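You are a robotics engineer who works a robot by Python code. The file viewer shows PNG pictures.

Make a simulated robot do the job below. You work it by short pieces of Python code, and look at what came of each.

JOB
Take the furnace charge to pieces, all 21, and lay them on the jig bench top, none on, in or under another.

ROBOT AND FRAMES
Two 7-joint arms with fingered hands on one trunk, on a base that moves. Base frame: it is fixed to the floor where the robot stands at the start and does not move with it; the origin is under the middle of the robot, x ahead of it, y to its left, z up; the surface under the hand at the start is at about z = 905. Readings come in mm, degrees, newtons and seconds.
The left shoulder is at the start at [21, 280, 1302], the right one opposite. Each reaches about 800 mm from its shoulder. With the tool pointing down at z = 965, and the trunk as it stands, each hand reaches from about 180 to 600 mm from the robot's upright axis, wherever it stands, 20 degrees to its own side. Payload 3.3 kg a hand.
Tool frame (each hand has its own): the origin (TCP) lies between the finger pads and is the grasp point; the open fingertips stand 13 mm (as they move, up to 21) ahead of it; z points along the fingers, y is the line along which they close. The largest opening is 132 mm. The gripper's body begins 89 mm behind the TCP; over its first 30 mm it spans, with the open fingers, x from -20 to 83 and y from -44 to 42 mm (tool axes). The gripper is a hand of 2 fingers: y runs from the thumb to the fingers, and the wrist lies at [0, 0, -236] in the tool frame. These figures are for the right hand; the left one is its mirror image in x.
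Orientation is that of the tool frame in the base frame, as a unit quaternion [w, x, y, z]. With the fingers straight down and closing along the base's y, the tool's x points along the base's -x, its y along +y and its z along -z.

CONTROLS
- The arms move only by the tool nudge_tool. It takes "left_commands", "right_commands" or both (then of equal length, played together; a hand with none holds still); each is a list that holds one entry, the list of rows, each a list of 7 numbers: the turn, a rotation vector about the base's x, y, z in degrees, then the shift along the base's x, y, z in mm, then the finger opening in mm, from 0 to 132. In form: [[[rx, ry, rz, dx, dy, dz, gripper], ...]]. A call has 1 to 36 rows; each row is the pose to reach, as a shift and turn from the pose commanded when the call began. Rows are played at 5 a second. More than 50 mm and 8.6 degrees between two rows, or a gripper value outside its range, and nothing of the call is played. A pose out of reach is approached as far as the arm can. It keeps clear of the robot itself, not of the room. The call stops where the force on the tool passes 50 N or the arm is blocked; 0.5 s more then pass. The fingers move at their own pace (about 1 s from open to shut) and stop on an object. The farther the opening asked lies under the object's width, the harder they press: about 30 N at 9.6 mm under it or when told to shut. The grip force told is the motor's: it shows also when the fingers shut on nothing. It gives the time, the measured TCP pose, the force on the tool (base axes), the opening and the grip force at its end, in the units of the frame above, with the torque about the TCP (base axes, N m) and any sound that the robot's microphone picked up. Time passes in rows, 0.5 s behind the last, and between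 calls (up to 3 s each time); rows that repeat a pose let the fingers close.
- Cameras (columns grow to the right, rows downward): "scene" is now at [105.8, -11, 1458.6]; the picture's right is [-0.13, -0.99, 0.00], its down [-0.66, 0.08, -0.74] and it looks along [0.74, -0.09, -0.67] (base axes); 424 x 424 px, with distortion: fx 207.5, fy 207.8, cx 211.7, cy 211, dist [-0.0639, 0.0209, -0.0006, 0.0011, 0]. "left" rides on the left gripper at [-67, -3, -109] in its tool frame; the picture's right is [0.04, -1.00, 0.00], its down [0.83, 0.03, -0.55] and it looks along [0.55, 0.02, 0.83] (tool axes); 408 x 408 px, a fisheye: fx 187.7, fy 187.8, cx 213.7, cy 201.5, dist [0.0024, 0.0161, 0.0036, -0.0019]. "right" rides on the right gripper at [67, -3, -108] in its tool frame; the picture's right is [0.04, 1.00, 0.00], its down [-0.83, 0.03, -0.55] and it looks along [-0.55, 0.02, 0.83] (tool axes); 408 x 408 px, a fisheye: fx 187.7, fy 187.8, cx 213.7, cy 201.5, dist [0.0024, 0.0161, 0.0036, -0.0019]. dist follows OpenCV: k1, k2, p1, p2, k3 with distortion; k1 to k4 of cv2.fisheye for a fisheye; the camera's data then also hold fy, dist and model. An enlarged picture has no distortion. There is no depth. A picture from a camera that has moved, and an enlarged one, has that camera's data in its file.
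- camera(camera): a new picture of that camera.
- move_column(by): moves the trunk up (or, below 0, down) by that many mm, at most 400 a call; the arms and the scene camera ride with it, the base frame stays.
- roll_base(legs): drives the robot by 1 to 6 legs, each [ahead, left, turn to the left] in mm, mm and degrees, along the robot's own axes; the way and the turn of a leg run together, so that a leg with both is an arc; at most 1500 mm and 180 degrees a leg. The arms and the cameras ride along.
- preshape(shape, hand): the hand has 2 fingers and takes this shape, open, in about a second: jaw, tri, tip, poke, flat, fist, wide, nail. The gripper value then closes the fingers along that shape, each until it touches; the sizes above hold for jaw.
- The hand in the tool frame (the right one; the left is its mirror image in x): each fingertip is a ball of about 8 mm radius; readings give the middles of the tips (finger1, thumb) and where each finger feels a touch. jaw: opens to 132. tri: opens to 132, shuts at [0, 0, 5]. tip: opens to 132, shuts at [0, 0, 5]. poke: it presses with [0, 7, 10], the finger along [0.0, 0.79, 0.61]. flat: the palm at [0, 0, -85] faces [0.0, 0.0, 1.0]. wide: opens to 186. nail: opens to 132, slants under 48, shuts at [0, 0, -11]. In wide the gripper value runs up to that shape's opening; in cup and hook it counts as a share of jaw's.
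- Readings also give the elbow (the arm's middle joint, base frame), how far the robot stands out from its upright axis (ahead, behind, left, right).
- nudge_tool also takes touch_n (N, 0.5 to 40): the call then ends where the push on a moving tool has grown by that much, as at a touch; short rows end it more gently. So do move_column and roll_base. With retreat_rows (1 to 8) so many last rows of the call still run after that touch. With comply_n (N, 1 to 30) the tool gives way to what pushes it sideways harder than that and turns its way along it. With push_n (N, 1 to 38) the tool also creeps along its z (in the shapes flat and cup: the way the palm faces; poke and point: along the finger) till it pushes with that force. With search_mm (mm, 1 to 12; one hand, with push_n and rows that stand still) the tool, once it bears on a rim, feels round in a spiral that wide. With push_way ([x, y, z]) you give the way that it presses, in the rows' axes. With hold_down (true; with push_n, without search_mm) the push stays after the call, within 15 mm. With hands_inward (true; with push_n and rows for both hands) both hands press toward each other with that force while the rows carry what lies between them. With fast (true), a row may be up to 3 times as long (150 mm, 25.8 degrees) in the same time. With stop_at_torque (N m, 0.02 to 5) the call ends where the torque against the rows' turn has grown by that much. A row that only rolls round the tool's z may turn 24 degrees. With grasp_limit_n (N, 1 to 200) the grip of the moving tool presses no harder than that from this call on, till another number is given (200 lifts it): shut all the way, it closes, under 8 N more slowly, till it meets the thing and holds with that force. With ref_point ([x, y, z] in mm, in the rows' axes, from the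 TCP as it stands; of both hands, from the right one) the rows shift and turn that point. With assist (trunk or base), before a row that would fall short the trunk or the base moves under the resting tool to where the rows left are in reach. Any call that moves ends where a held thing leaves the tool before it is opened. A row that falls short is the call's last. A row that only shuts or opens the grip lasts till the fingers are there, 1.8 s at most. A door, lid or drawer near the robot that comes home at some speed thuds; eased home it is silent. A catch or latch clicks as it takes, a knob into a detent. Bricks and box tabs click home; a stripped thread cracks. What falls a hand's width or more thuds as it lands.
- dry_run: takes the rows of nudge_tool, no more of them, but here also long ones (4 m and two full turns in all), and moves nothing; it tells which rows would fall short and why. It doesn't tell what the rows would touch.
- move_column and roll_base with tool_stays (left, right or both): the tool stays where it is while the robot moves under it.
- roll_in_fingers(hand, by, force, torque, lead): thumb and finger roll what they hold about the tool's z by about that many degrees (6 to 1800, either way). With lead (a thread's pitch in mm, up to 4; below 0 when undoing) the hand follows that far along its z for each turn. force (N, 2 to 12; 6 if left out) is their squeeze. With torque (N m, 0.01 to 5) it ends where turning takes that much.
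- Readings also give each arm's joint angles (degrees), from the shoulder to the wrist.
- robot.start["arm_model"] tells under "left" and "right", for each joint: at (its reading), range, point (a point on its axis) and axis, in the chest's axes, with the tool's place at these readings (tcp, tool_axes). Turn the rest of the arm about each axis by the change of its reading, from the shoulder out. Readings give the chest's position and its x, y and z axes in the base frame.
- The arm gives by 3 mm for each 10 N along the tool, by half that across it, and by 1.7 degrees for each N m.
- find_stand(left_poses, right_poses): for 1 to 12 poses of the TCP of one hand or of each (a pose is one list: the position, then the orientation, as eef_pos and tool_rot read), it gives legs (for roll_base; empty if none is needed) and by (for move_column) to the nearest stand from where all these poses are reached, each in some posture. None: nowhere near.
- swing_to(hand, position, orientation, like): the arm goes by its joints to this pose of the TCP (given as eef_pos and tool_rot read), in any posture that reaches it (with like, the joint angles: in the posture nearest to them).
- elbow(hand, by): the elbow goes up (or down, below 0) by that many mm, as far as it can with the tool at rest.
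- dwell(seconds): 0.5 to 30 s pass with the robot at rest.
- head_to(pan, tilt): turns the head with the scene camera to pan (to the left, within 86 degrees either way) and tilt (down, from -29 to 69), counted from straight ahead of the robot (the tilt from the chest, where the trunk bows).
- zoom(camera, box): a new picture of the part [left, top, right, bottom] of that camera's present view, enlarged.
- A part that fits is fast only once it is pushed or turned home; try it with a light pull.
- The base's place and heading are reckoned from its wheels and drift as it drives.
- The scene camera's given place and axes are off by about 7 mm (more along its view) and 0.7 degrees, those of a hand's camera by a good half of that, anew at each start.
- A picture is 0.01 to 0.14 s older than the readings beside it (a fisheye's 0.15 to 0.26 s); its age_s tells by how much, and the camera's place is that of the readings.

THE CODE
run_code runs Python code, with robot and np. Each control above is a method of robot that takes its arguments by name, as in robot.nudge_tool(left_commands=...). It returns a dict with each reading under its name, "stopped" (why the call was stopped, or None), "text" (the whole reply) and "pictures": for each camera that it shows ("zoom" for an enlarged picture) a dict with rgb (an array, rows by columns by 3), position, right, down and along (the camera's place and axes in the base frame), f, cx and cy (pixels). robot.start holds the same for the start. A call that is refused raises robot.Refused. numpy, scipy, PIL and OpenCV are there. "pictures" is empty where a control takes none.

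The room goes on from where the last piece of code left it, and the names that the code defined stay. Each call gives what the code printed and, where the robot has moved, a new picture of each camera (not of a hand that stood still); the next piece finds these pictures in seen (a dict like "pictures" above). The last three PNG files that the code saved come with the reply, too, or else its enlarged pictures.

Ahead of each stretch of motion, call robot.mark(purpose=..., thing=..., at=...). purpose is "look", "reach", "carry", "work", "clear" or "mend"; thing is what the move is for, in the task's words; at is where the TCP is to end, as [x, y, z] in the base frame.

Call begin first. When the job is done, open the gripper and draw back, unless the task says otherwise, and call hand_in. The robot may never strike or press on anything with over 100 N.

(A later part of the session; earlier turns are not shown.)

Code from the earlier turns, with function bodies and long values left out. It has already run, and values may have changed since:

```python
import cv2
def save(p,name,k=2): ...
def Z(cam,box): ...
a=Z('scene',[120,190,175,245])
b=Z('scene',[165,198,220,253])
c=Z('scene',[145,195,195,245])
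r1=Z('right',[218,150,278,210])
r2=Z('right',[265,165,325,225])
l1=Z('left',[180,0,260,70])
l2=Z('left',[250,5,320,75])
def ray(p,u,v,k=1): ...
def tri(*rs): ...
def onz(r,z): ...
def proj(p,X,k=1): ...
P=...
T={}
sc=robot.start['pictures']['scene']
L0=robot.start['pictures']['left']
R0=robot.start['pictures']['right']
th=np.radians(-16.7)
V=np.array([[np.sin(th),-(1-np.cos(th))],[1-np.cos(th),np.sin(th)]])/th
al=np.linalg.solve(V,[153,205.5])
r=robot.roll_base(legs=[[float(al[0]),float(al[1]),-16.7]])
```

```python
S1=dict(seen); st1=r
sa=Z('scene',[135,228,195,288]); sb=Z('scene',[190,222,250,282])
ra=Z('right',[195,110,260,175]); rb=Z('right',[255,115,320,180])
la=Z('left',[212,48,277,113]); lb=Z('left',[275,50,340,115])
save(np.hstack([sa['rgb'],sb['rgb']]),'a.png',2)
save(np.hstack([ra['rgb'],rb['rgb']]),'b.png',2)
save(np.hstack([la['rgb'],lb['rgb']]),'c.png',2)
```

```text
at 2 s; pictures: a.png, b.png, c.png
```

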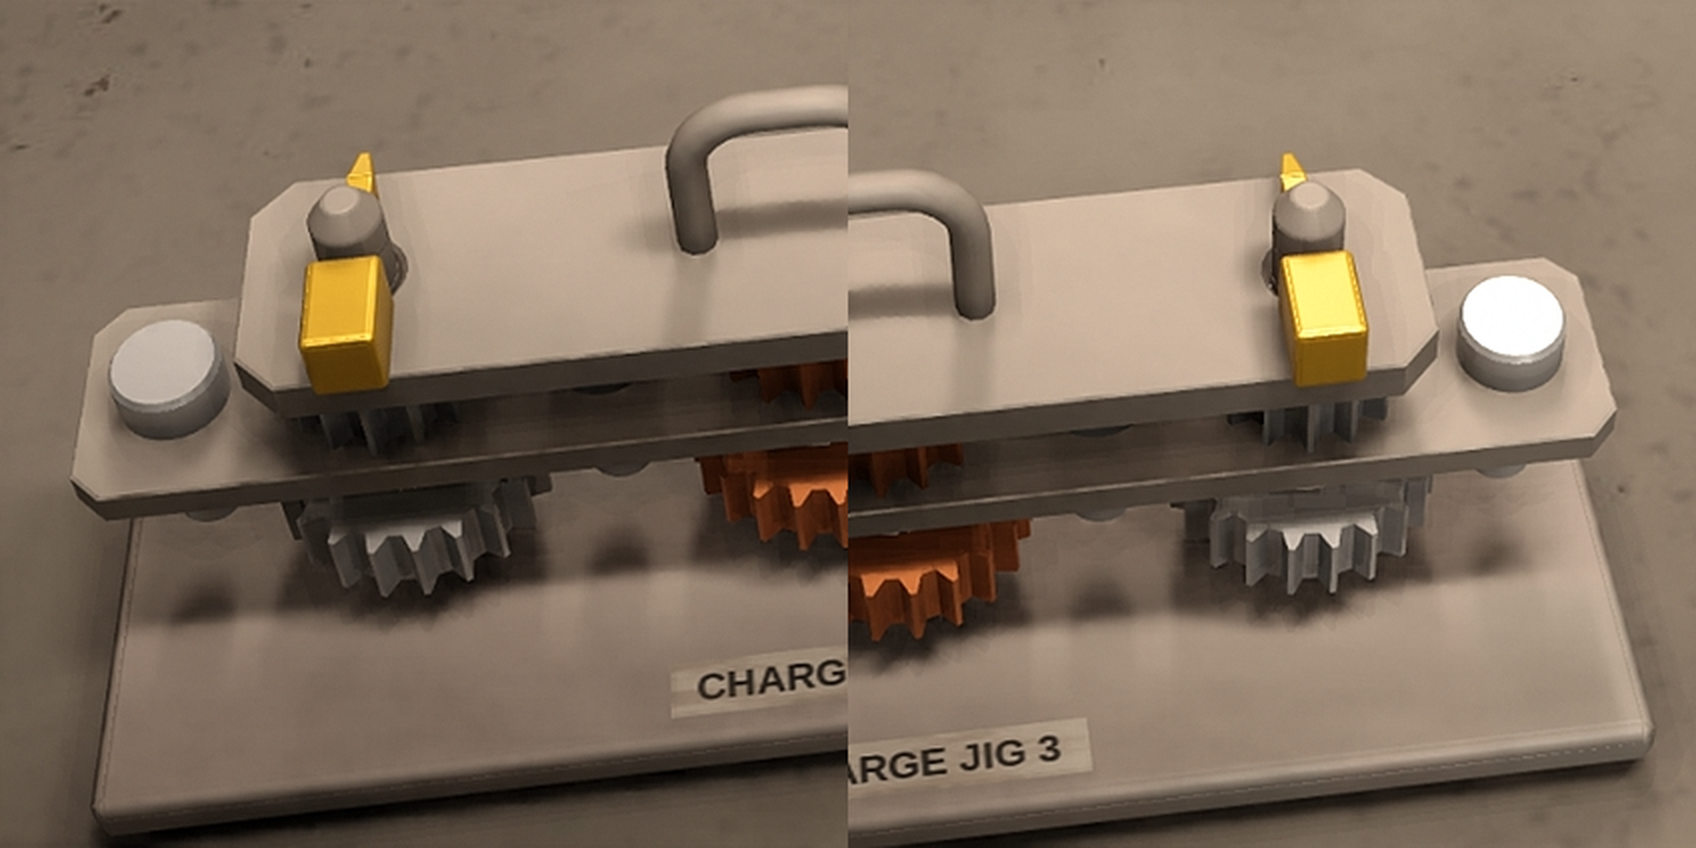

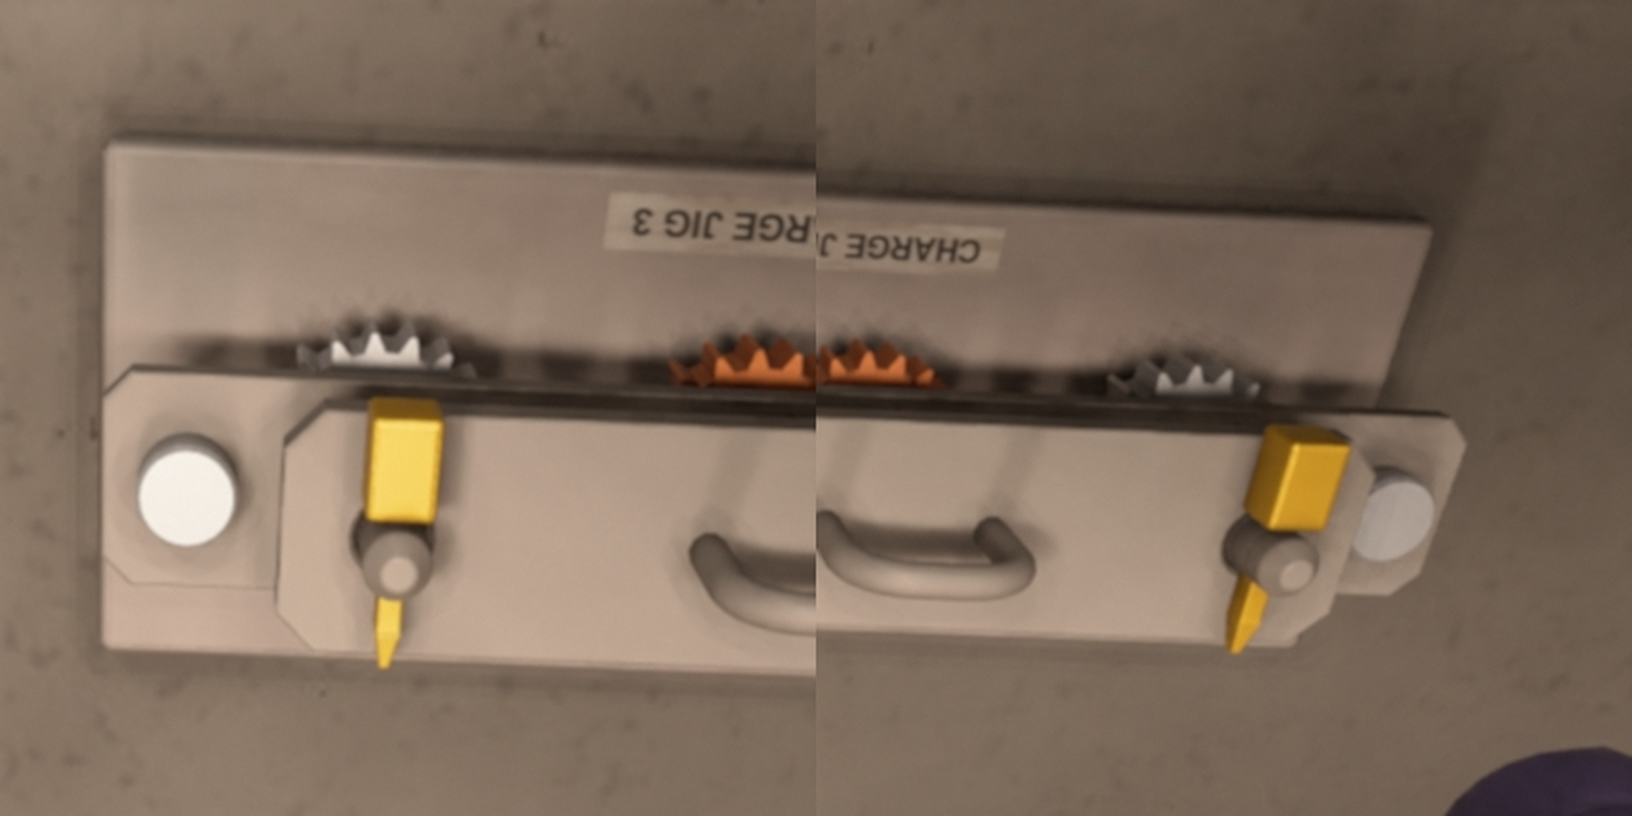

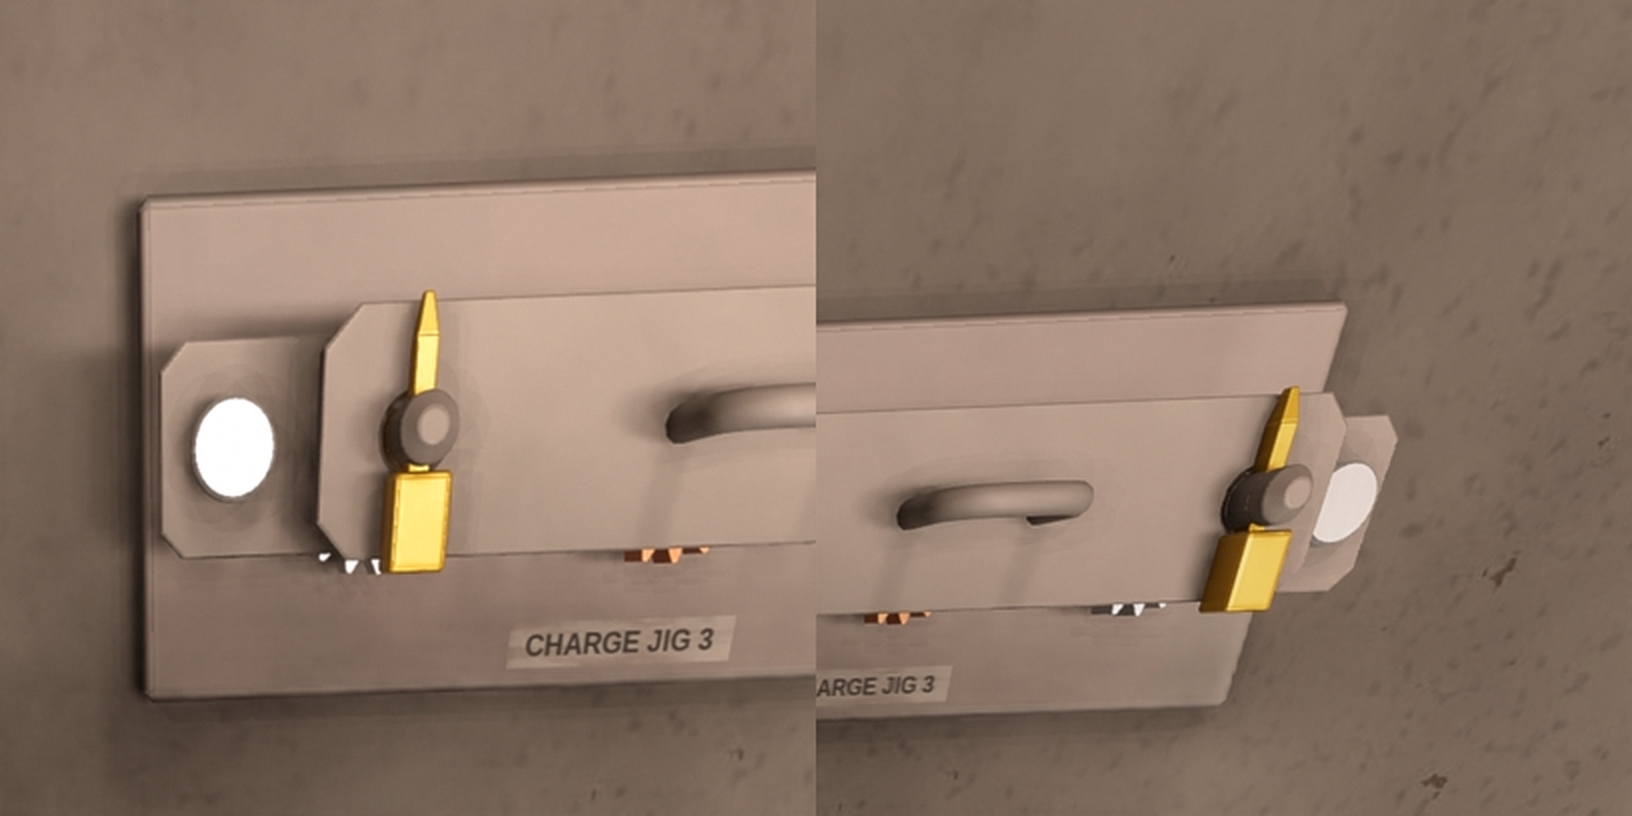

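```python
from scipy.spatial.transform import Rotation as Rot
from scipy.optimize import least_squares
OBS=[]  # (name,cam,station,pic,u,v,k)
def ob(name,cam,p,u,v,k=2,stn=1,w=1): OBS.append((name,cam,stn,p,u,v,k,w))
for n,lst in {
'postL':[('scene',a,316,236,2),('right',r2,510,636,2),('left',l1,275,80,1.5)],
'postR':[('scene',b,423,198,2),('right',r1,475,645,2),('left',l2,744-612,252,1.5)],
'pinL':[('scene',a,184,364,2),('left',l1,172,118,1.5)],
'pinR':[('scene',b,642,379,2),('right',r1,249,474,2),('left',l2,760-612,298,1.5)],
'hL':[('scene',c,270,296,2),('right',r2,251,517,2),('left',l1,430,206,1.5)],
'hR':[('scene',c,475,319,2),('right',r2,107,472,2),('left',l1,519,247,1.5)],
'baseFR':[('scene',b,700,810,2),('right',r1,233,76,2),('left',l2,711-612,393,1.5)],
'baseFL':[('scene',a,62,740,2),('left',l1,130,378,1.5)],
'baseBR':[('scene',b,787,404,2),('right',r1,47,521,2)],
'wRtip':[('scene',b,460,176,2),('right',r1,404,702,2)],
'wLtip':[('scene',a,388,214,2),('right',r2,421,671,2)],
'wL':[('scene',a,291,316,2),('right',r2,546,564,2),('left',l1,265,168,1.5)],
'wR':[('scene',b,404,287,2),('right',r1,511,553,2)]}.items():
    for cam,p,u,v,k in lst: ob(n,cam,p,u,v,k,0)
for n,lst in {
'postL':[('scene',sa,339,204),('right',rb,1294-816,574),('left',la,433,423)],
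'postR':[('scene',sb,1307-848,201),('right',ra,397,573),('left',lb,1296-816,492)],
'pinL':[('scene',sa,166,363),('left',la,234,447)],
'pinR':[('scene',sb,1513-848,316),('right',ra,186,497)],
'hL':[('scene',sa,698,243),('right',rb,991-816,531),('left',la,680,428)],
'hR':[('scene',sb,976-848,307),('right',ra,707,549)],
'baseFL':[('scene',sa,97,808),('right',rb,1430-816,228),('left',la,146,692)],
'baseFR':[('scene',sb,1650-848,728),('right',ra,107,150),('left',lb,1224-816,703)],
'baseBR':[('right',ra,104,645),('left',lb,1345-816,305)],
'wLtip':[('scene',sa,366,154),('left',la,430,291),('right',rb,1235-816,651)],
'wRtip':[('scene',sb,1287-848,154),('right',ra,384,666),('left',lb,1293-816,388)],
'wL':[('scene',sa,340,301),('left',la,421,521),('right',rb,1304-816,485)],
'wR':[('scene',sb,1326-848,293),('right',ra,403,469),('left',lb,1258-816,570)]}.items():
    for cam,p,u,v in lst: ob(n,cam,p,u,v)
HD=-16.8; RW=Rot.from_euler('z',HD,degrees=True).as_matrix(); OW=np.array([160.2,212.2,0])
toW=lambda X:(np.array(X,float)-OW)@RW
toB=lambda X:np.array(X,float)@RW.T+OW
CAL={c_:np.zeros(6) for c_ in('scene','left','right')}
def fix(p,cam,cal=None):
    x=CAL[cam] if cal is None else cal
    M=np.array([p['right'],p['down'],p['along']]).T
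    U,_,Vt=np.linalg.svd(M);M=U@Vt
    M2=M@Rot.from_rotvec(np.radians(x[3:])).as_matrix()
    q=dict(p);q['position']=p['position']+M@x[:3];q['right'],q['down'],q['along']=M2.T
    return q
KNOWN={}; ZP={}
def bundle(verbose=True):
    names=sorted({o[0] for o in OBS if o[0] not in KNOWN})
    cams=['scene','left','right']
    pre=[]
    for n,cam,stn,p,u,v,k,w in OBS:
        o,d=ray(p,u,v,k);M=np.array([p['right'],p['down'],p['along']]).T
        dc=np.linalg.solve(M,d);dc/=np.linalg.norm(dc);U,_,Vt=np.linalg.svd(M);M=U@Vt
        pre.append((n,cams.index(cam),stn,o,M,dc,w))
    X0=[]
    for n in names:
        rs=[(o,M@dc) for m,ci,stn,o,M,dc,w in pre if m==n]
        X0.append(tri(*rs)[0] if len(rs)>1 else onz(rs[0],ZP.get(n,950)))
    def res(x,det=False):
        C=x[:18].reshape(3,6);Rs=[Rot.from_rotvec(np.radians(C[i,3:])).as_matrix() for i in range(3)]
        Rd=Rot.from_euler('z',x[20],degrees=True).as_matrix();td=np.array([x[18],x[19],0])
        Xs=dict(zip(names,x[21:].reshape(-1,3)));Xs.update(KNOWN)
        out=[]
        for n,ci,stn,o,M,dc,w in pre:
            oo=o+M@C[ci,:3];d=M@Rs[ci]@dc
            if stn==0: oo=Rd@oo+td;d=Rd@d
            v=Xs[n]-oo;dist=np.linalg.norm(v)
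            out.append(np.cross(v,d)/(0.3+dist*0.001)*w*(0.5 if stn==0 else 1))
        if det: return out,Xs
        pri=[C[0]/[5,5,8,.5,.5,.5],C[1]/[2.5,2.5,3.5,.3,.3,.3],C[2]/[2.5,2.5,3.5,.3,.3,.3],x[18:21]/[5,5,.5]]
        zp=[np.array([(Xs[n][2]-z)/.5]) for n,z in ZP.items() if n in Xs]
        return np.concatenate(out+pri+zp)
    s=least_squares(res,np.r_[np.zeros(21),np.ravel(X0)],loss='soft_l1',f_scale=1.5)
    for i,c_ in enumerate(cams): CAL[c_]=s.x[6*i:6*i+6]
    out,Xs=res(s.x,True)
    cov=np.linalg.inv(s.jac.T@s.jac);sd=np.sqrt(np.diag(cov))
    if verbose:
        for i,c_ in enumerate(cams): print(c_,np.array2string(CAL[c_],precision=2),np.array2string(sd[6*i:6*i+6],precision=2))
        print('drift',s.x[18:21])
        for i,n in enumerate(names): print(n,toW(Xs[n]),sd[21+3*i:24+3*i],np.array([np.linalg.norm(e) for e,o in zip(out,OBS) if o[0]==n]))
    return {n:toW(X) for n,X in Xs.items()}
PW=bundle()
```

```text
scene [ 3.33  2.4   6.39 -0.4  -0.66  0.41] [3.32 3.43 4.74 0.31 0.33 0.3 ]
left [-1.13  4.04 -2.   -0.15  0.37  0.02] [2.5  3.64 2.79 0.26 0.29 0.26]
right [-0.71  0.73  8.56 -0.26 -0.4   0.37] [2.31 2.18 3.98 0.26 0.3  0.27]
drift [3.7 0.7 0.2]
baseBR [ 525.  -150.1  918.3] [3.8 4.2 8.2] [0.6 1.  0.5 0.3]
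baseFL [411.6 149.3 917. ] [3.6 3.3 7.7] [0.2 0.5 0.4 0.2 0.1]
baseFR [ 408.5 -148.7  919.6] [3.3 3.8 8. ] [1.2 0.9 4.  0.4 0.2 0.7]
hL [ 467.    19.9 1005.7] [3.4 2.7 6.4] [0.4 0.4 0.6 0.5 0.9 0.4]
hR [ 467.1  -20.4 1005.2] [3.5 2.8 6.6] [0.5 0.5 0.3 0.2 0.2]
pinL [468.8 127.5 983.2] [3.7 2.9 6.7] [0.3 0.4 0.1 0.2]
pinR [ 466.2 -128.4  984.2] [3.4 3.6 7.1] [0.6 0.6 0.3 0.4 0.2]
postL [ 468.4   85.1 1026.7] [3.5 2.7 6.1] [0.2 0.4 0.3 0.7 0.4 0.4]
postR [ 466.9  -85.4 1026.7] [3.3 3.1 6.2] [0.7 0.7 0.8 0.5 0.6 0.3]
wL [ 450.2   84.8 1020.3] [3.4 2.7 6.2] [0.4 0.6 1.3 0.8 0.1 0.4]
wLtip [ 493.9   84.7 1010.8] [3.7 2.7 6.4] [0.3 0.5 0.2 0.2 0.4]
wR [ 448.6  -85.5 1020.5] [3.2 3.1 6.3] [0.6 0.8 0.5 0.4 0.5]
wRtip [ 492.4  -85.6 1010.8] [3.4 3.2 6.5] [0.6 0.4 0.4 0.2 0.5]
at 2 s; pictures: none, as the robot has not moved
```

```python
ST=r
def qrot(q): return Rot.from_quat([q[1],q[2],q[3],q[0]])
RWr=Rot.from_matrix(RW)
def cur(h,s=None):
    s=s or ST
    return toW(s[h+'_eef_pos']),RWr.inv()*qrot(s[h+'_tool_rot'])
DOWN=Rot.from_matrix(np.diag([-1.,1,-1]))
def ori(h,yaw=0,lean=0,side=0):
    # yaw about vertical from the start orientation; lean: body leans toward its camera side
    sg=1 if h=='right' else -1
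    return Rot.from_euler('z',yaw,degrees=True)*DOWN*Rot.from_euler('y',-sg*lean,degrees=True)*Rot.from_euler('x',side,degrees=True)
def row(h,p,R,g,s=None):
    p0,R0_=cur(h,s)
    rv=np.degrees(RW@((R*R0_.inv()).as_rotvec())); d=RW@(np.array(p,float)-p0)
    return [float(x) for x in np.r_[rv,d,g]]
def dry(**k):
    kw={h+'_commands':[[row(h,*w) for w in v]] for h,v in k.items()}
    try: t=robot.dry_run(**kw)['text']
    except robot.Refused as e: t='REF '+str(e)
    return t
print(ori('right',90,30).as_matrix().round(2), ori('left',90,30).as_matrix().round(2))
print(dry(left=[([449,85,1100],ori('left'),40),([449,85,1018],ori('left'),40),([405,85,1018],ori('left'),40),([400,250,1018],ori('left'),40),([400,250,920],ori('left'),40)],
 right=[([449,-85,1100],ori('right'),40),([449,-85,1018],ori('right'),40),([405,-85,1018],ori('right'),40),([400,-250,1018],ori('right'),40),([400,-250,920],ori('right'),40)]))
for h,sg in(('left',1),('right',-1)):
    for tgt in [([467,0,1030],90,0),([467,0,930],90,0),([467,0,930],90,25),([467,85*sg,925],90,25),([467,85*sg,1050],90,25),([580,0,940],90,0),([520,250*sg,915],90,25),([380,250*sg,915],90,25),([520,400*sg,915],90,25),([380,400*sg,915],90,25)]:
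        print(h,tgt,dry(**{h:[([450,100*sg,1100],ori(h,45),40),(tgt[0],ori(h,*tgt[1:]),40)]}))
```

```text
[[-0.  -1.   0. ]
 [-0.9  0.   0.5]
 [-0.5  0.  -0.9]] [[-0.  -1.  -0. ]
 [-0.9  0.  -0.5]
 [ 0.5  0.  -0.9]]
every row is in reach
left fingertips at the last pose, as now bent (base frame): [[635.0, 407.0, 915.0], [592.0, 264.0, 915.0]]
right fingertips at the last pose, as now bent (base frame): [[491.0, -72.0, 916.0], [448.0, -213.0, 916.0]]
left ([467, 0, 1030], 90, 0) left hand would fall short: row 2 (row 2: the arm would meet the robot's body; short by 58.0 mm and 21.0 degrees; no clear posture reaches the last pose from here; it does with the base 100.0 mm ahead and 0.0 to the left; it does with the tool turned by [-13.0, -7.0, 0.0] degrees about the base axes; with assist the robot looks for a place from which the rows are in reach)
left fingertips at the last pose, as now bent (base frame): [[535.0, 99.0, 1025.0], [678.0, 55.0, 1025.0]]
left ([467, 0, 930], 90, 0) left hand would fall short: row 2 (row 2: the arm would meet the robot's body; short by 85.0 mm and 19.0 degrees; no clear posture reaches the last pose from here; it does with the base 100.0 mm ahead and 0.0 to the left; it does with the tool turned by [-4.0, -14.0, 0.0] degrees about the base axes; with assist the robot looks for a place from which the rows are in reach)
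left fingertips at the last pose, as now bent (base frame): [[535.0, 99.0, 925.0], [678.0, 55.0, 925.0]]
left ([467, 0, 930], 90, 25) every row is in reach
left fingertips at the last pose, as now bent (base frame): [[535.0, 97.0, 926.0], [677.0, 53.0, 926.0]]
left ([467, 85, 925], 90, 25) every row is in reach
left fingertips at the last pose, as now bent (base frame): [[559.0, 178.0, 921.0], [702.0, 135.0, 921.0]]
left ([467, 85, 1050], 90, 25) every row is in reach
left fingertips at the last pose, as now bent (base frame): [[559.0, 178.0, 1046.0], [702.0, 135.0, 1046.0]]
left ([580, 0, 940], 90, 0) left hand would fall short: row 2 (row 2: the arm would meet the robot's body; short by 168.0 mm and 33.0 degrees; no clear posture reaches the last pose from here; it does with the base 200.0 mm ahead and 0.0 to the left; with assist the robot looks for a place from which the rows are in reach)
left fingertips at the last pose, as now bent (base frame): [[643.0, 66.0, 935.0], [786.0, 23.0, 935.0]]
left ([520, 250, 915], 90, 25) every row is in reach
left fingertips at the last pose, as now bent (base frame): [[658.0, 321.0, 911.0], [800.0, 277.0, 911.0]]
left ([380, 250, 915], 90, 25) every row is in reach
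left fingertips at the last pose, as now bent (base frame): [[523.0, 361.0, 911.0], [666.0, 318.0, 911.0]]
left ([520, 400, 915], 90, 25) left hand would fall short: row 2 (row 2: joint 3 at its end (1 is at the shoulder); short by 23.0 mm and 3.0 degrees; the last pose is in reach with the trunk moved by -50.0 mm; with assist the robot looks for a place from which the rows are in reach)
left fingertips at the last pose, as now bent (base frame): [[701.0, 464.0, 911.0], [843.0, 421.0, 911.0]]
left ([380, 400, 915], 90, 25) every row is in reach
left fingertips at the last pose, as now bent (base frame): [[567.0, 505.0, 911.0], [709.0, 461.0, 911.0]]
right ([467, 0, 1030], 90, 0) right hand would fall short: row 2 (row 2: the arm would meet the robot's body; short by 60.0 mm and 22.0 degrees; no clear posture reaches the last pose from here; it does with the base 100.0 mm ahead and 0.0 to the left; it does with the tool turned by [-4.0, -14.0, 0.0] degrees about the base axes; with assist the robot looks for a place from which the rows are in reach)
right fingertips at the last pose, as now bent (base frame): [[535.0, 99.0, 1026.0], [676.0, 56.0, 1026.0]]
right ([467, 0, 930], 90, 0) right hand would fall short: row 2 (row 2: the arm would meet the robot's body; short by 86.0 mm and 20.0 degrees; no clear posture reaches the last pose from here; it does with the base 100.0 mm ahead and 0.0 to the left; it does with the tool turned by [-4.0, -14.0, 0.0] degrees about the base axes; with assist the robot looks for a place from which the rows are in reach)
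right fingertips at the last pose, as now bent (base frame): [[535.0, 99.0, 926.0], [676.0, 56.0, 926.0]]
right ([467, 0, 930], 90, 25) every row is in reach
right fingertips at the last pose, as now bent (base frame): [[535.0, 101.0, 927.0], [677.0, 58.0, 926.0]]
right ([467, -85, 925], 90, 25) every row is in reach
right fingertips at the last pose, as now bent (base frame): [[511.0, 19.0, 922.0], [652.0, -23.0, 921.0]]
right ([467, -85, 1050], 90, 25) every row is in reach
right fingertips at the last pose, as now bent (base frame): [[511.0, 19.0, 1047.0], [652.0, -23.0, 1046.0]]
right ([580, 0, 940], 90, 0) right hand would fall short: row 2 (row 2: the arm would meet the robot's body; short by 165.0 mm and 32.0 degrees; no clear posture reaches the last pose from here; it does with the base 200.0 mm ahead and 0.0 to the left; with assist the robot looks for a place from which the rows are in reach)
right fingertips at the last pose, as now bent (base frame): [[643.0, 66.0, 936.0], [785.0, 23.0, 936.0]]
right ([520, -250, 915], 90, 25) every row is in reach
right fingertips at the last pose, as now bent (base frame): [[514.0, -154.0, 912.0], [655.0, -196.0, 911.0]]
right ([380, -250, 915], 90, 25) every row is in reach
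right fingertips at the last pose, as now bent (base frame): [[380.0, -113.0, 912.0], [521.0, -156.0, 911.0]]
right ([520, -400, 915], 90, 25) right hand would fall short: row 2 (row 2: joint 3 at its end (1 is at the shoulder); short by 19.0 mm and 2.0 degrees; the last pose is in reach with the trunk moved by -50.0 mm; with assist the robot looks for a place from which the rows are in reach)
right fingertips at the last pose, as now bent (base frame): [[470.0, -297.0, 912.0], [612.0, -340.0, 911.0]]
right ([380, -400, 915], 90, 25) every row is in reach
right fingertips at the last pose, as now bent (base frame): [[336.0, -257.0, 912.0], [478.0, -300.0, 911.0]]
at 2 s; pictures: scene
```

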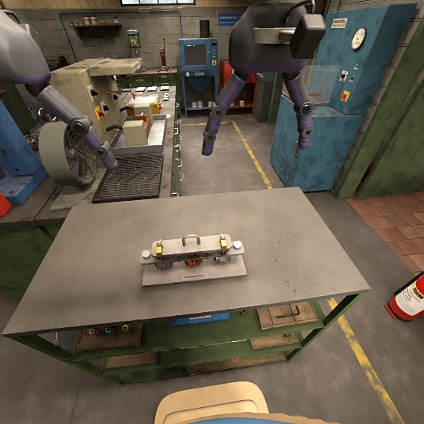

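```python
def ease(x,a=0.3):
    x=min(max(x,0),1); v=1/(1-a)
    if x<a: return v*x*x/(2*a)
    if x>1-a: return 1-v*(1-x)**2/(2*a)
    return v*(x-a/2)
GC={'left':132.,'right':132.}
def plan(h,n,xy=(),z=(),R=(),g=(),p0=None,R0=None,g0=None):
    pc,Rc=cur(h); p0=pc if p0 is None else np.array(p0,float); R0=Rc if R0 is None else R0
    g0=GC[h] if g0 is None else g0
    out=[]
    for t in range(1,n+1):
        p=p0.copy(); last=p0[:2]
        for t0,t1,tg in xy:
            tg=np.array(tg,float); p[:2]+=(tg-last)*ease((t-t0)/(t1-t0)); last=tg
        last=p0[2]
        for t0,t1,tg in z: p[2]+=(tg-last)*ease((t-t0)/(t1-t0)); last=tg
        Q=R0; last=R0
        for t0,t1,tg in R:
            Q=Rot.from_rotvec((tg*last.inv()).as_rotvec()*ease((t-t0)/(t1-t0),0.15))*Q; last=tg
        gg=g0; last=g0
        for t0,t1,tg in g: gg+=(tg-last)*min(max((t-t0)/(t1-t0),0),1); last=tg
        out.append((p,Q,gg))
    return out
def brief(s=None):
    s=s or ST
    print('t',s['time'],'stopped:',s['stopped'],[l for l in s['text'].split('\n') if any(w in l.lower() for w in('sound','short','heard','thud','click','left the','slip'))])
    for h in('left','right'):
        p,R_=cur(h,s)
        print(' ',h,p,'z-axis',np.array2string(R_.as_matrix()[:,2],precision=3),'F',np.array(s[h+'_wrist_force'])@RW,'T',np.array2string(np.array(s[h+'_ft_torque'])@RW,precision=2),'w',s[h+'_grip_width'],'f',s[h+'_finger_force'],s[h+'_fingertips'])
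    ex=[l for l in s['text'].split('\n') if 'touch' in l.lower() or 'mean' in l.lower()]
    if ex: print('  ',ex)
def go(check=True,only_check=False,**k):
    global ST
    hs=[h for h in('left','right') if h in k]
    rows={h:k.pop(h) for h in hs}
    kw={h+'_commands':[[row(h,*w) for w in rows[h]]] for h in hs}
    for h in hs:
        A=np.vstack([np.zeros(7),kw[h+'_commands'][0]])
        dp=np.linalg.norm(np.diff(A[:,3:6],axis=0),axis=1).max()
        Rs=Rot.from_rotvec(np.radians(A[:,:3])); dr=np.degrees((Rs[1:]*Rs[:-1].inv()).magnitude()).max()
        if only_check: print(h,'max step',dp,dr)
        assert dp<=50 and dr<=8.6,(h,dp,dr)
    if check or only_check:
        t=robot.dry_run(**kw)['text']
        if only_check: print(t.split('\n')[0:2]); return
        assert t.startswith('every row is in reach'),t
    ST=robot.nudge_tool(**kw,**k)
    for h in hs: GC[h]=rows[h][-1][2]
    brief()
    return ST
def mark(purpose,thing,p): robot.mark(purpose=purpose,thing=thing,at=[float(x) for x in toB(p)])
SG={'left':1,'right':-1}
pl={h:plan(h,8,xy=[(0,7,(449.5,85*SG[h]))],z=[(0,8,1075)],R=[(0,6,ori(h))],g=[(0,5,36)]) for h in SG}
mark('reach','wedges of the furnace charge',[449.5,-85,1075])
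go(**pl)
print(ST['text'])
```

```text
t 5.2 stopped: None []
  left [ 449.7   83.8 1075.4] z-axis [-0.002 -0.    -1.   ] F [ 0.3 -0.2  0.2] T [ 0.02  0.01 -0.02] w 35.5 f 0.0 [[-0.3, 25.9, 5.3], [-0.6, -26.2, 5.3]]
  right [ 448.9  -84.2 1077.8] z-axis [-0.002 -0.    -1.   ] F [-0.1 -0.4  0.1] T [-0.02 -0.01 -0.04] w 35.7 f 0.0 [[0.3, 26.3, 5.0], [0.0, -27.3, 4.5]]
time: 5.2
left_eef_pos: [614.9, 162.5, 1075.4]
left_tool_rot: [-0.001, 0.147, 0.989, 0.0]
left_wrist_force: [0.2, -0.3, 0.2]
left_ft_torque: [0.02, 0.0, -0.02]
left_grip_width: 35.5
left_finger_force: 0.0
left_shape: jaw
left_fingertips: [[-0.3, 25.9, 5.3], [-0.6, -26.2, 5.3]]
left_joint angles: [118.7, -6.1, -126.5, 69.7, -61.6, 39.5, -103.2]
left_elbow: [496.0, 347.9, 1422.3]
right_eef_pos: [565.6, 1.8, 1077.8]
right_tool_rot: [-0.001, 0.147, 0.989, 0.0]
right_wrist_force: [-0.2, -0.4, 0.1]
right_ft_torque: [-0.02, 0.0, -0.04]
right_grip_width: 35.7
right_finger_force: 0.0
right_shape: jaw
right_fingertips: [[0.3, 26.3, 5.0], [0.0, -27.3, 4.5]]
right_joint angles: [118.4, -6.6, -125.3, 69.0, -63.1, 39.2, 76.3]
right_elbow: [365.4, -86.4, 1422.6]
left joints allow a turn about the tool's z of: [80.0, -290.0]
right joints allow a turn about the tool's z of: [110.0, -260.0]
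trunk travel left (down, up): [-583.0, 178.0]
robot x, y, heading: [160.1, 212.1, -16.8]
stands out: [542.0, 280.0, 338.0, 338.0]
chest position: [166.4, 209.3, 1301.1]
chest axes: [[0.9566, -0.2913, -0.0108], [0.2913, 0.9566, 0.0], [0.0103, -0.0031, 0.9999]]
head pan, tilt: [-7.3, 41.9]
at 5 s; pictures: scene, right, left
```

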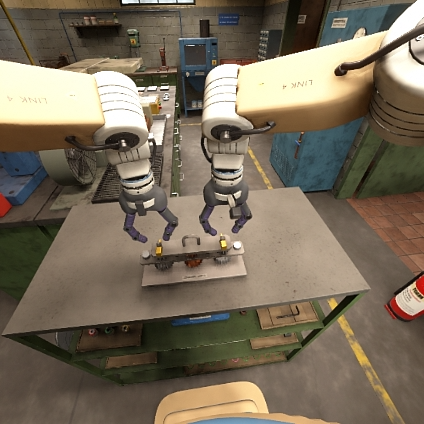

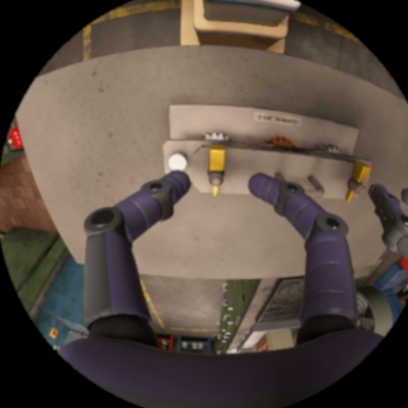

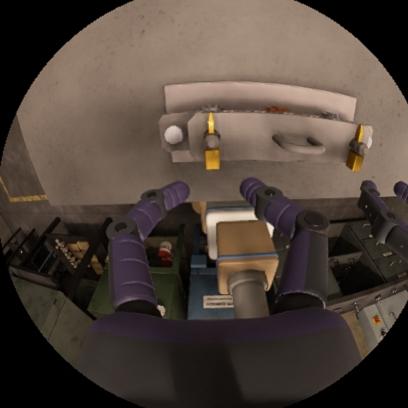

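```python
q=robot.camera(camera='right');print(q['text'][:300], q.keys())
ra2=Z('right',[160,100,260,200]); rb2=Z('right',[275,110,375,210])
la2=Z('left',[155,78,255,178]); lb2=Z('left',[275,85,380,190])
sa2=Z('scene',[115,205,185,275]); sb2=Z('scene',[185,198,255,268])
save(np.hstack([sa2['rgb'],sb2['rgb']]),'a.png',2)
save(np.hstack([ra2['rgb'],rb2['rgb']]),'b.png',2)
save(np.hstack([la2['rgb'],lb2['rgb']]),'c.png',2)
print(ra2['position'],seen['right']['position'],la2['position'],seen['left']['position'])
```

```text
taken dict_keys(['stopped', 'text', 'taken', 'pictures'])
[ 501.    18.7 1185.1] [ 501.    18.7 1185.1] [ 679.9  141.2 1185.2] [ 679.9  141.2 1185.2]
at 5 s; pictures: a.png, b.png, c.png
```

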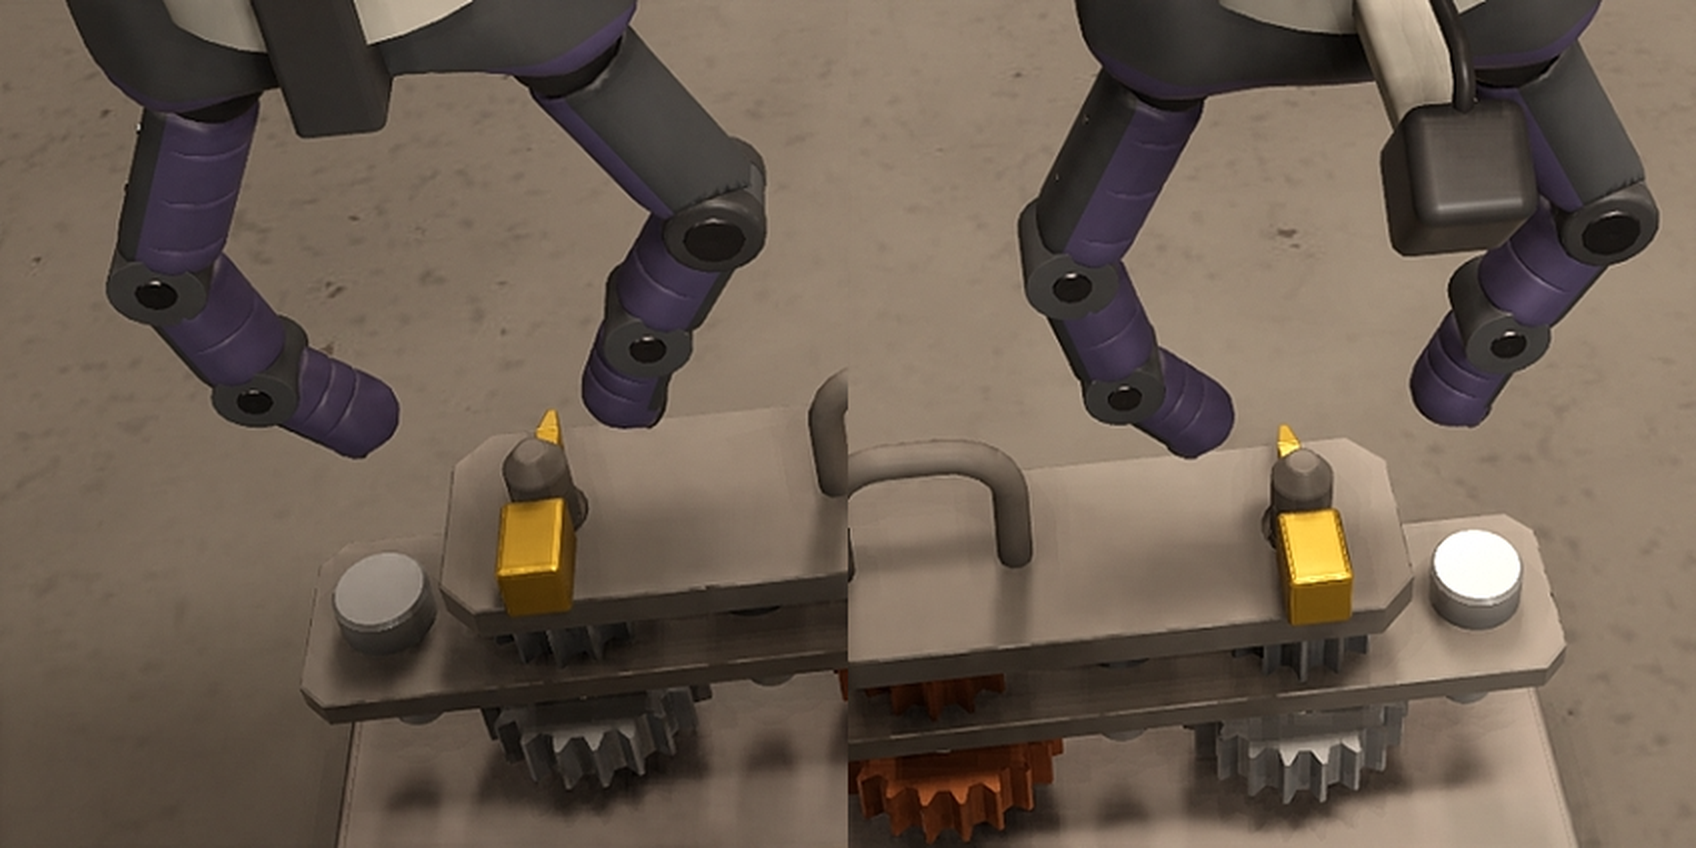

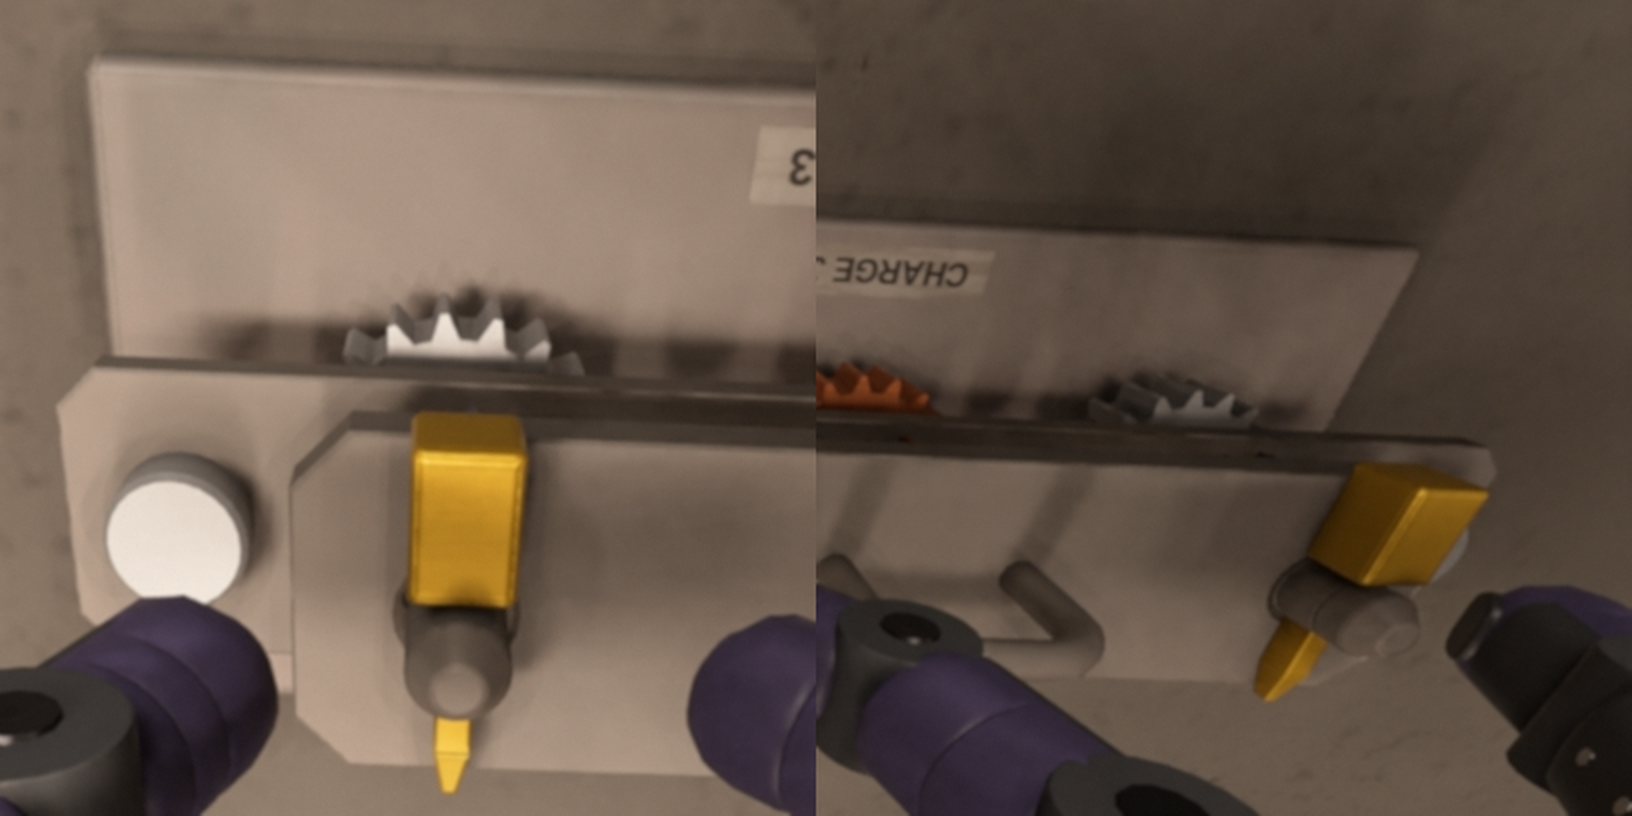

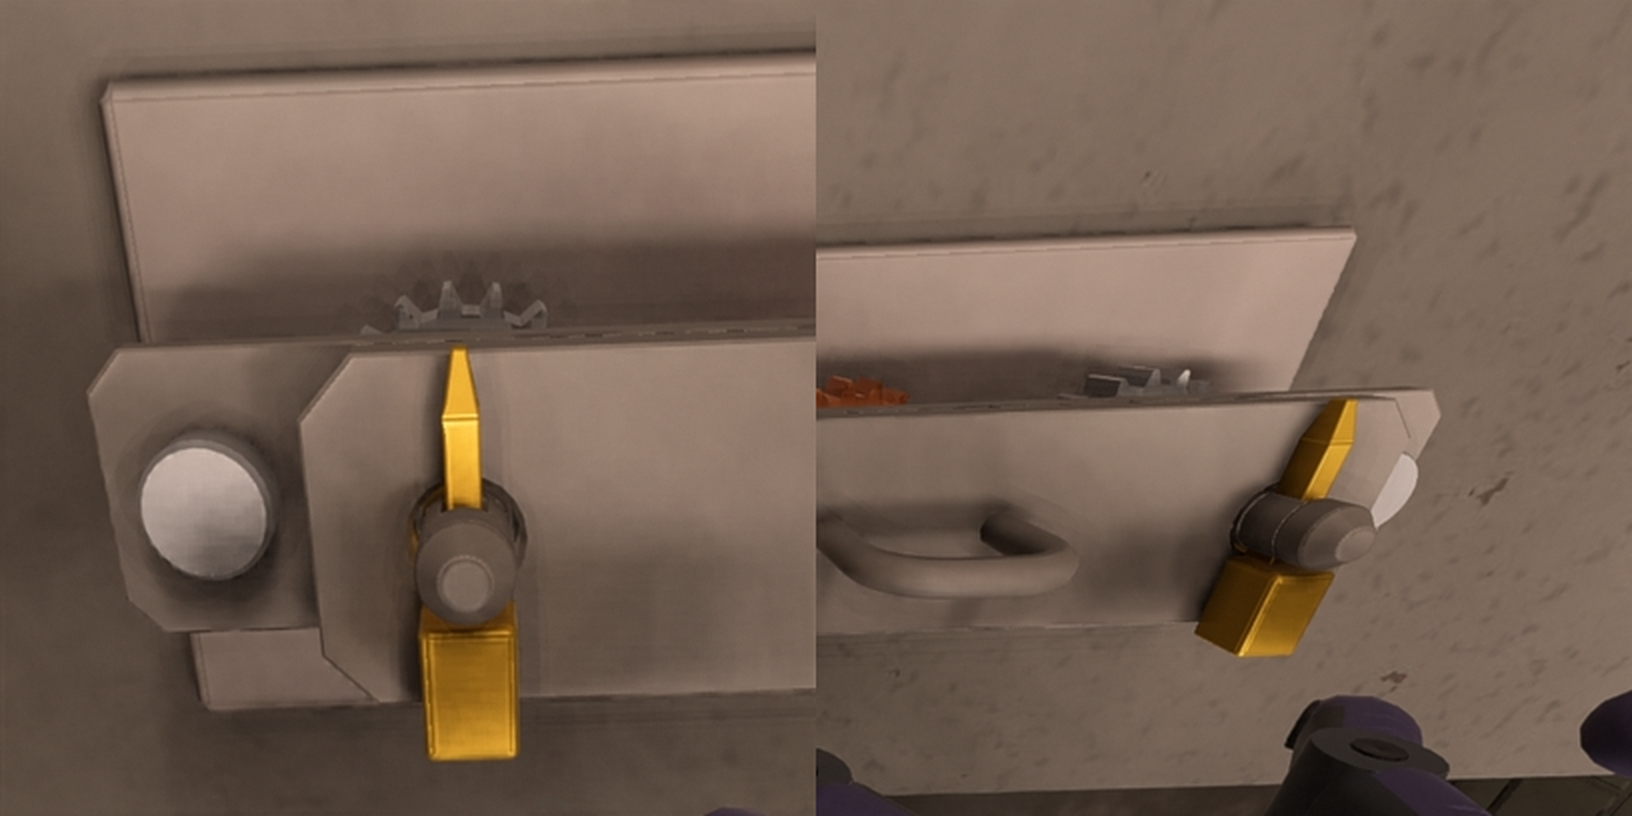

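```python
for n,u,v in [('postR',457,688),('pinR',175,543),('baseFR',92,68),('wRtip',449,791),('wR',466,533)]: ob(n,'right',ra2,u,v)
for n,u,v in [('postL',1394,637),('wL',1424,540),('wLtip',1266,698),('baseFL',1417,251),('hL',1017,576)]: ob(n,'right',rb2,u-816,v)
for n,u,v in [('postL',465,585),('pinL',203,512),('wLtip',459,349),('wL',471,694)]: ob(n,'left',la2,u,v)
for n,u,v in [('postR',1354,544),('wRtip',1348,402),('wR',1285,616),('baseBR',1354,238),('hR',1000,528)]: ob(n,'left',lb2,u-816,v)
def tipB(h,i,s=None):
    s=s or ST
    return np.array(s[h+'_eef_pos'])+qrot(s[h+'_tool_rot']).apply(s[h+'_fingertips'][i])
for h in SG:
    for i in (0,1): KNOWN[f't{h}{i}']=tipB(h,i)
ob('tleft0','scene',sa2,358,415,w=.6);ob('tleft1','scene',sa2,622,388,w=.6);ob('tright0','scene',sb2,1194-848,416,w=.6);ob('tright1','scene',sb2,1451-848,386,w=.6)
ob('tright1','right',ra2,185,689,w=.4);ob('tright0','right',ra2,782,712,w=.4)
PW=bundle()
for k in KNOWN: print(k,toW(KNOWN[k]),[ (o[1],o[4],o[5],proj(fix(o[3],o[1]),KNOWN[k],2)) for o in OBS if o[0]==k])
```

```text
scene [ 5.44  0.14 10.13 -0.33 -0.95  0.52] [2.82 2.39 2.36 0.26 0.3  0.22]
left [ 0.13  2.25 -3.72 -0.03  0.32 -0.21] [0.91 1.89 1.21 0.1  0.19 0.15]
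right [-4.86  3.55 11.45 -0.33  0.16  0.45] [0.68 0.63 1.99 0.07 0.1  0.22]
drift [3.9 0.  0.1]
baseBR [ 528.2 -148.5  920.6] [1.4 1.1 2.2] [0.6 1.  0.8 1.1 0.9]
baseFL [414.8 149.3 920.3] [1.6 1.  2.2] [0.4 0.6 0.2 0.1 0.7 0.6]
baseFR [ 412.7 -147.3  920.4] [1.3 1.  2.5] [1.4 1.1 3.6 0.5 0.7 0.8 1. ]
hL [ 471.    20.1 1006.8] [1.4 0.7 1.9] [0.3 0.7 0.7 0.7 0.6 0.8 0.6]
hR [ 471.2  -20.3 1006.4] [1.3 0.8 1.9] [0.3 0.8 0.5 0.8 0.3 0.8]
pinL [472.3 127.7 985.1] [1.5 0.9 2. ] [0.1 0.3 0.2 0.5 0.3]
pinR [ 470.2 -127.5  984.7] [1.5 0.9 2.6] [0.7 0.5 0.1 0.6 0.7 0.6]
postL [ 471.8   85.1 1028.6] [1.4 0.8 1.8] [0.1 0.3 0.3 0.7 0.4 0.2 0.3 0.3]
postR [ 470.7  -85.2 1027.8] [1.3 0.7 1.8] [0.6 0.7 0.9 1.  0.8 0.3 0.1 0.4]
wL [ 453.9   85.  1022.2] [1.4 0.8 1.8] [0.5 0.7 1.2 0.7 0.5 1.1 0.8 0.6]
wLtip [ 497.6   84.9 1012. ] [1.4 0.8 1.8] [0.4 0.4 0.2 0.5 0.5 0.4 0.1]
wR [ 452.6  -85.  1021.4] [1.2 0.7 1.8] [0.7 0.7 0.4 0.9 0.5 0.5 0.1]
wRtip [ 496.2  -85.1 1011.4] [1.3 0.7 1.9] [0.7 0.4 0.5 0.5 0.4 0.2 0.5]
tleft0 [ 450.   109.7 1070.1] [('scene', 358, 415, array([361.4, 418.7]))]
tleft1 [ 450.2   57.6 1070.1] [('scene', 622, 388, array([621.2, 390.7]))]
tright0 [ 448.6  -57.9 1072.8] [('scene', 346, 416, array([344.5, 415.5])), ('right', 782, 712, array([782.6, 714. ]))]
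tright1 [ 448.8 -111.5 1073.3] [('scene', 603, 386, array([604.9, 385.8])), ('right', 185, 689, array([178.5, 703.1]))]
at 5 s; pictures: none, as the robot has not moved
```

```python
tg={'left':(452.3,85),'right':(451.3,-85)}
pl={h:plan(h,7,xy=[(0,3,tg[h])],z=[(0,4,1021.5)],g=[(4,6,2)]) for h in SG}
mark('reach','wedges of the furnace charge',[451.3,-85,1021.5])
go(**pl)
za=Z('scene',[125,205,255,285]);save(za,'a.png',2)
save(np.hstack([Z('right',[150,110,290,250])['rgb'],Z('left',[145,110,285,250])['rgb']]),'b.png',1.5)
```

```text
t 8.3 stopped: None []
  left [ 451.5   85.8 1020.1] z-axis [-0.002 -0.    -1.   ] F [-0.3 -0.6  0.8] T [-0.01  0.02 -0.01] w 10.4 f 29.7 [[0.1, 13.2, 5.5], [-0.2, -11.0, 3.5]]
  right [ 449.5  -85.4 1018.3] z-axis [-0.002 -0.    -1.   ] F [-0.6  1.5 -0.5] T [0.   0.03 0.01] w 19.2 f 30.0 [[-0.3, 12.0, 2.8], [0.4, -12.0, 2.8]]
   ['left_mean force: [-0.02, -0.29, 0.33]', 'left_touch: [[0.3, 7.3, 4.7], [-0.4, -6.0, 4.0]]', 'right_mean force: [0.21, 0.85, 0.1]', 'right_touch: [[0.1, 6.5, 2.3], [-0.3, -6.5, 2.1]]']
at 8 s; pictures: scene, right, left, a.png, b.png
```

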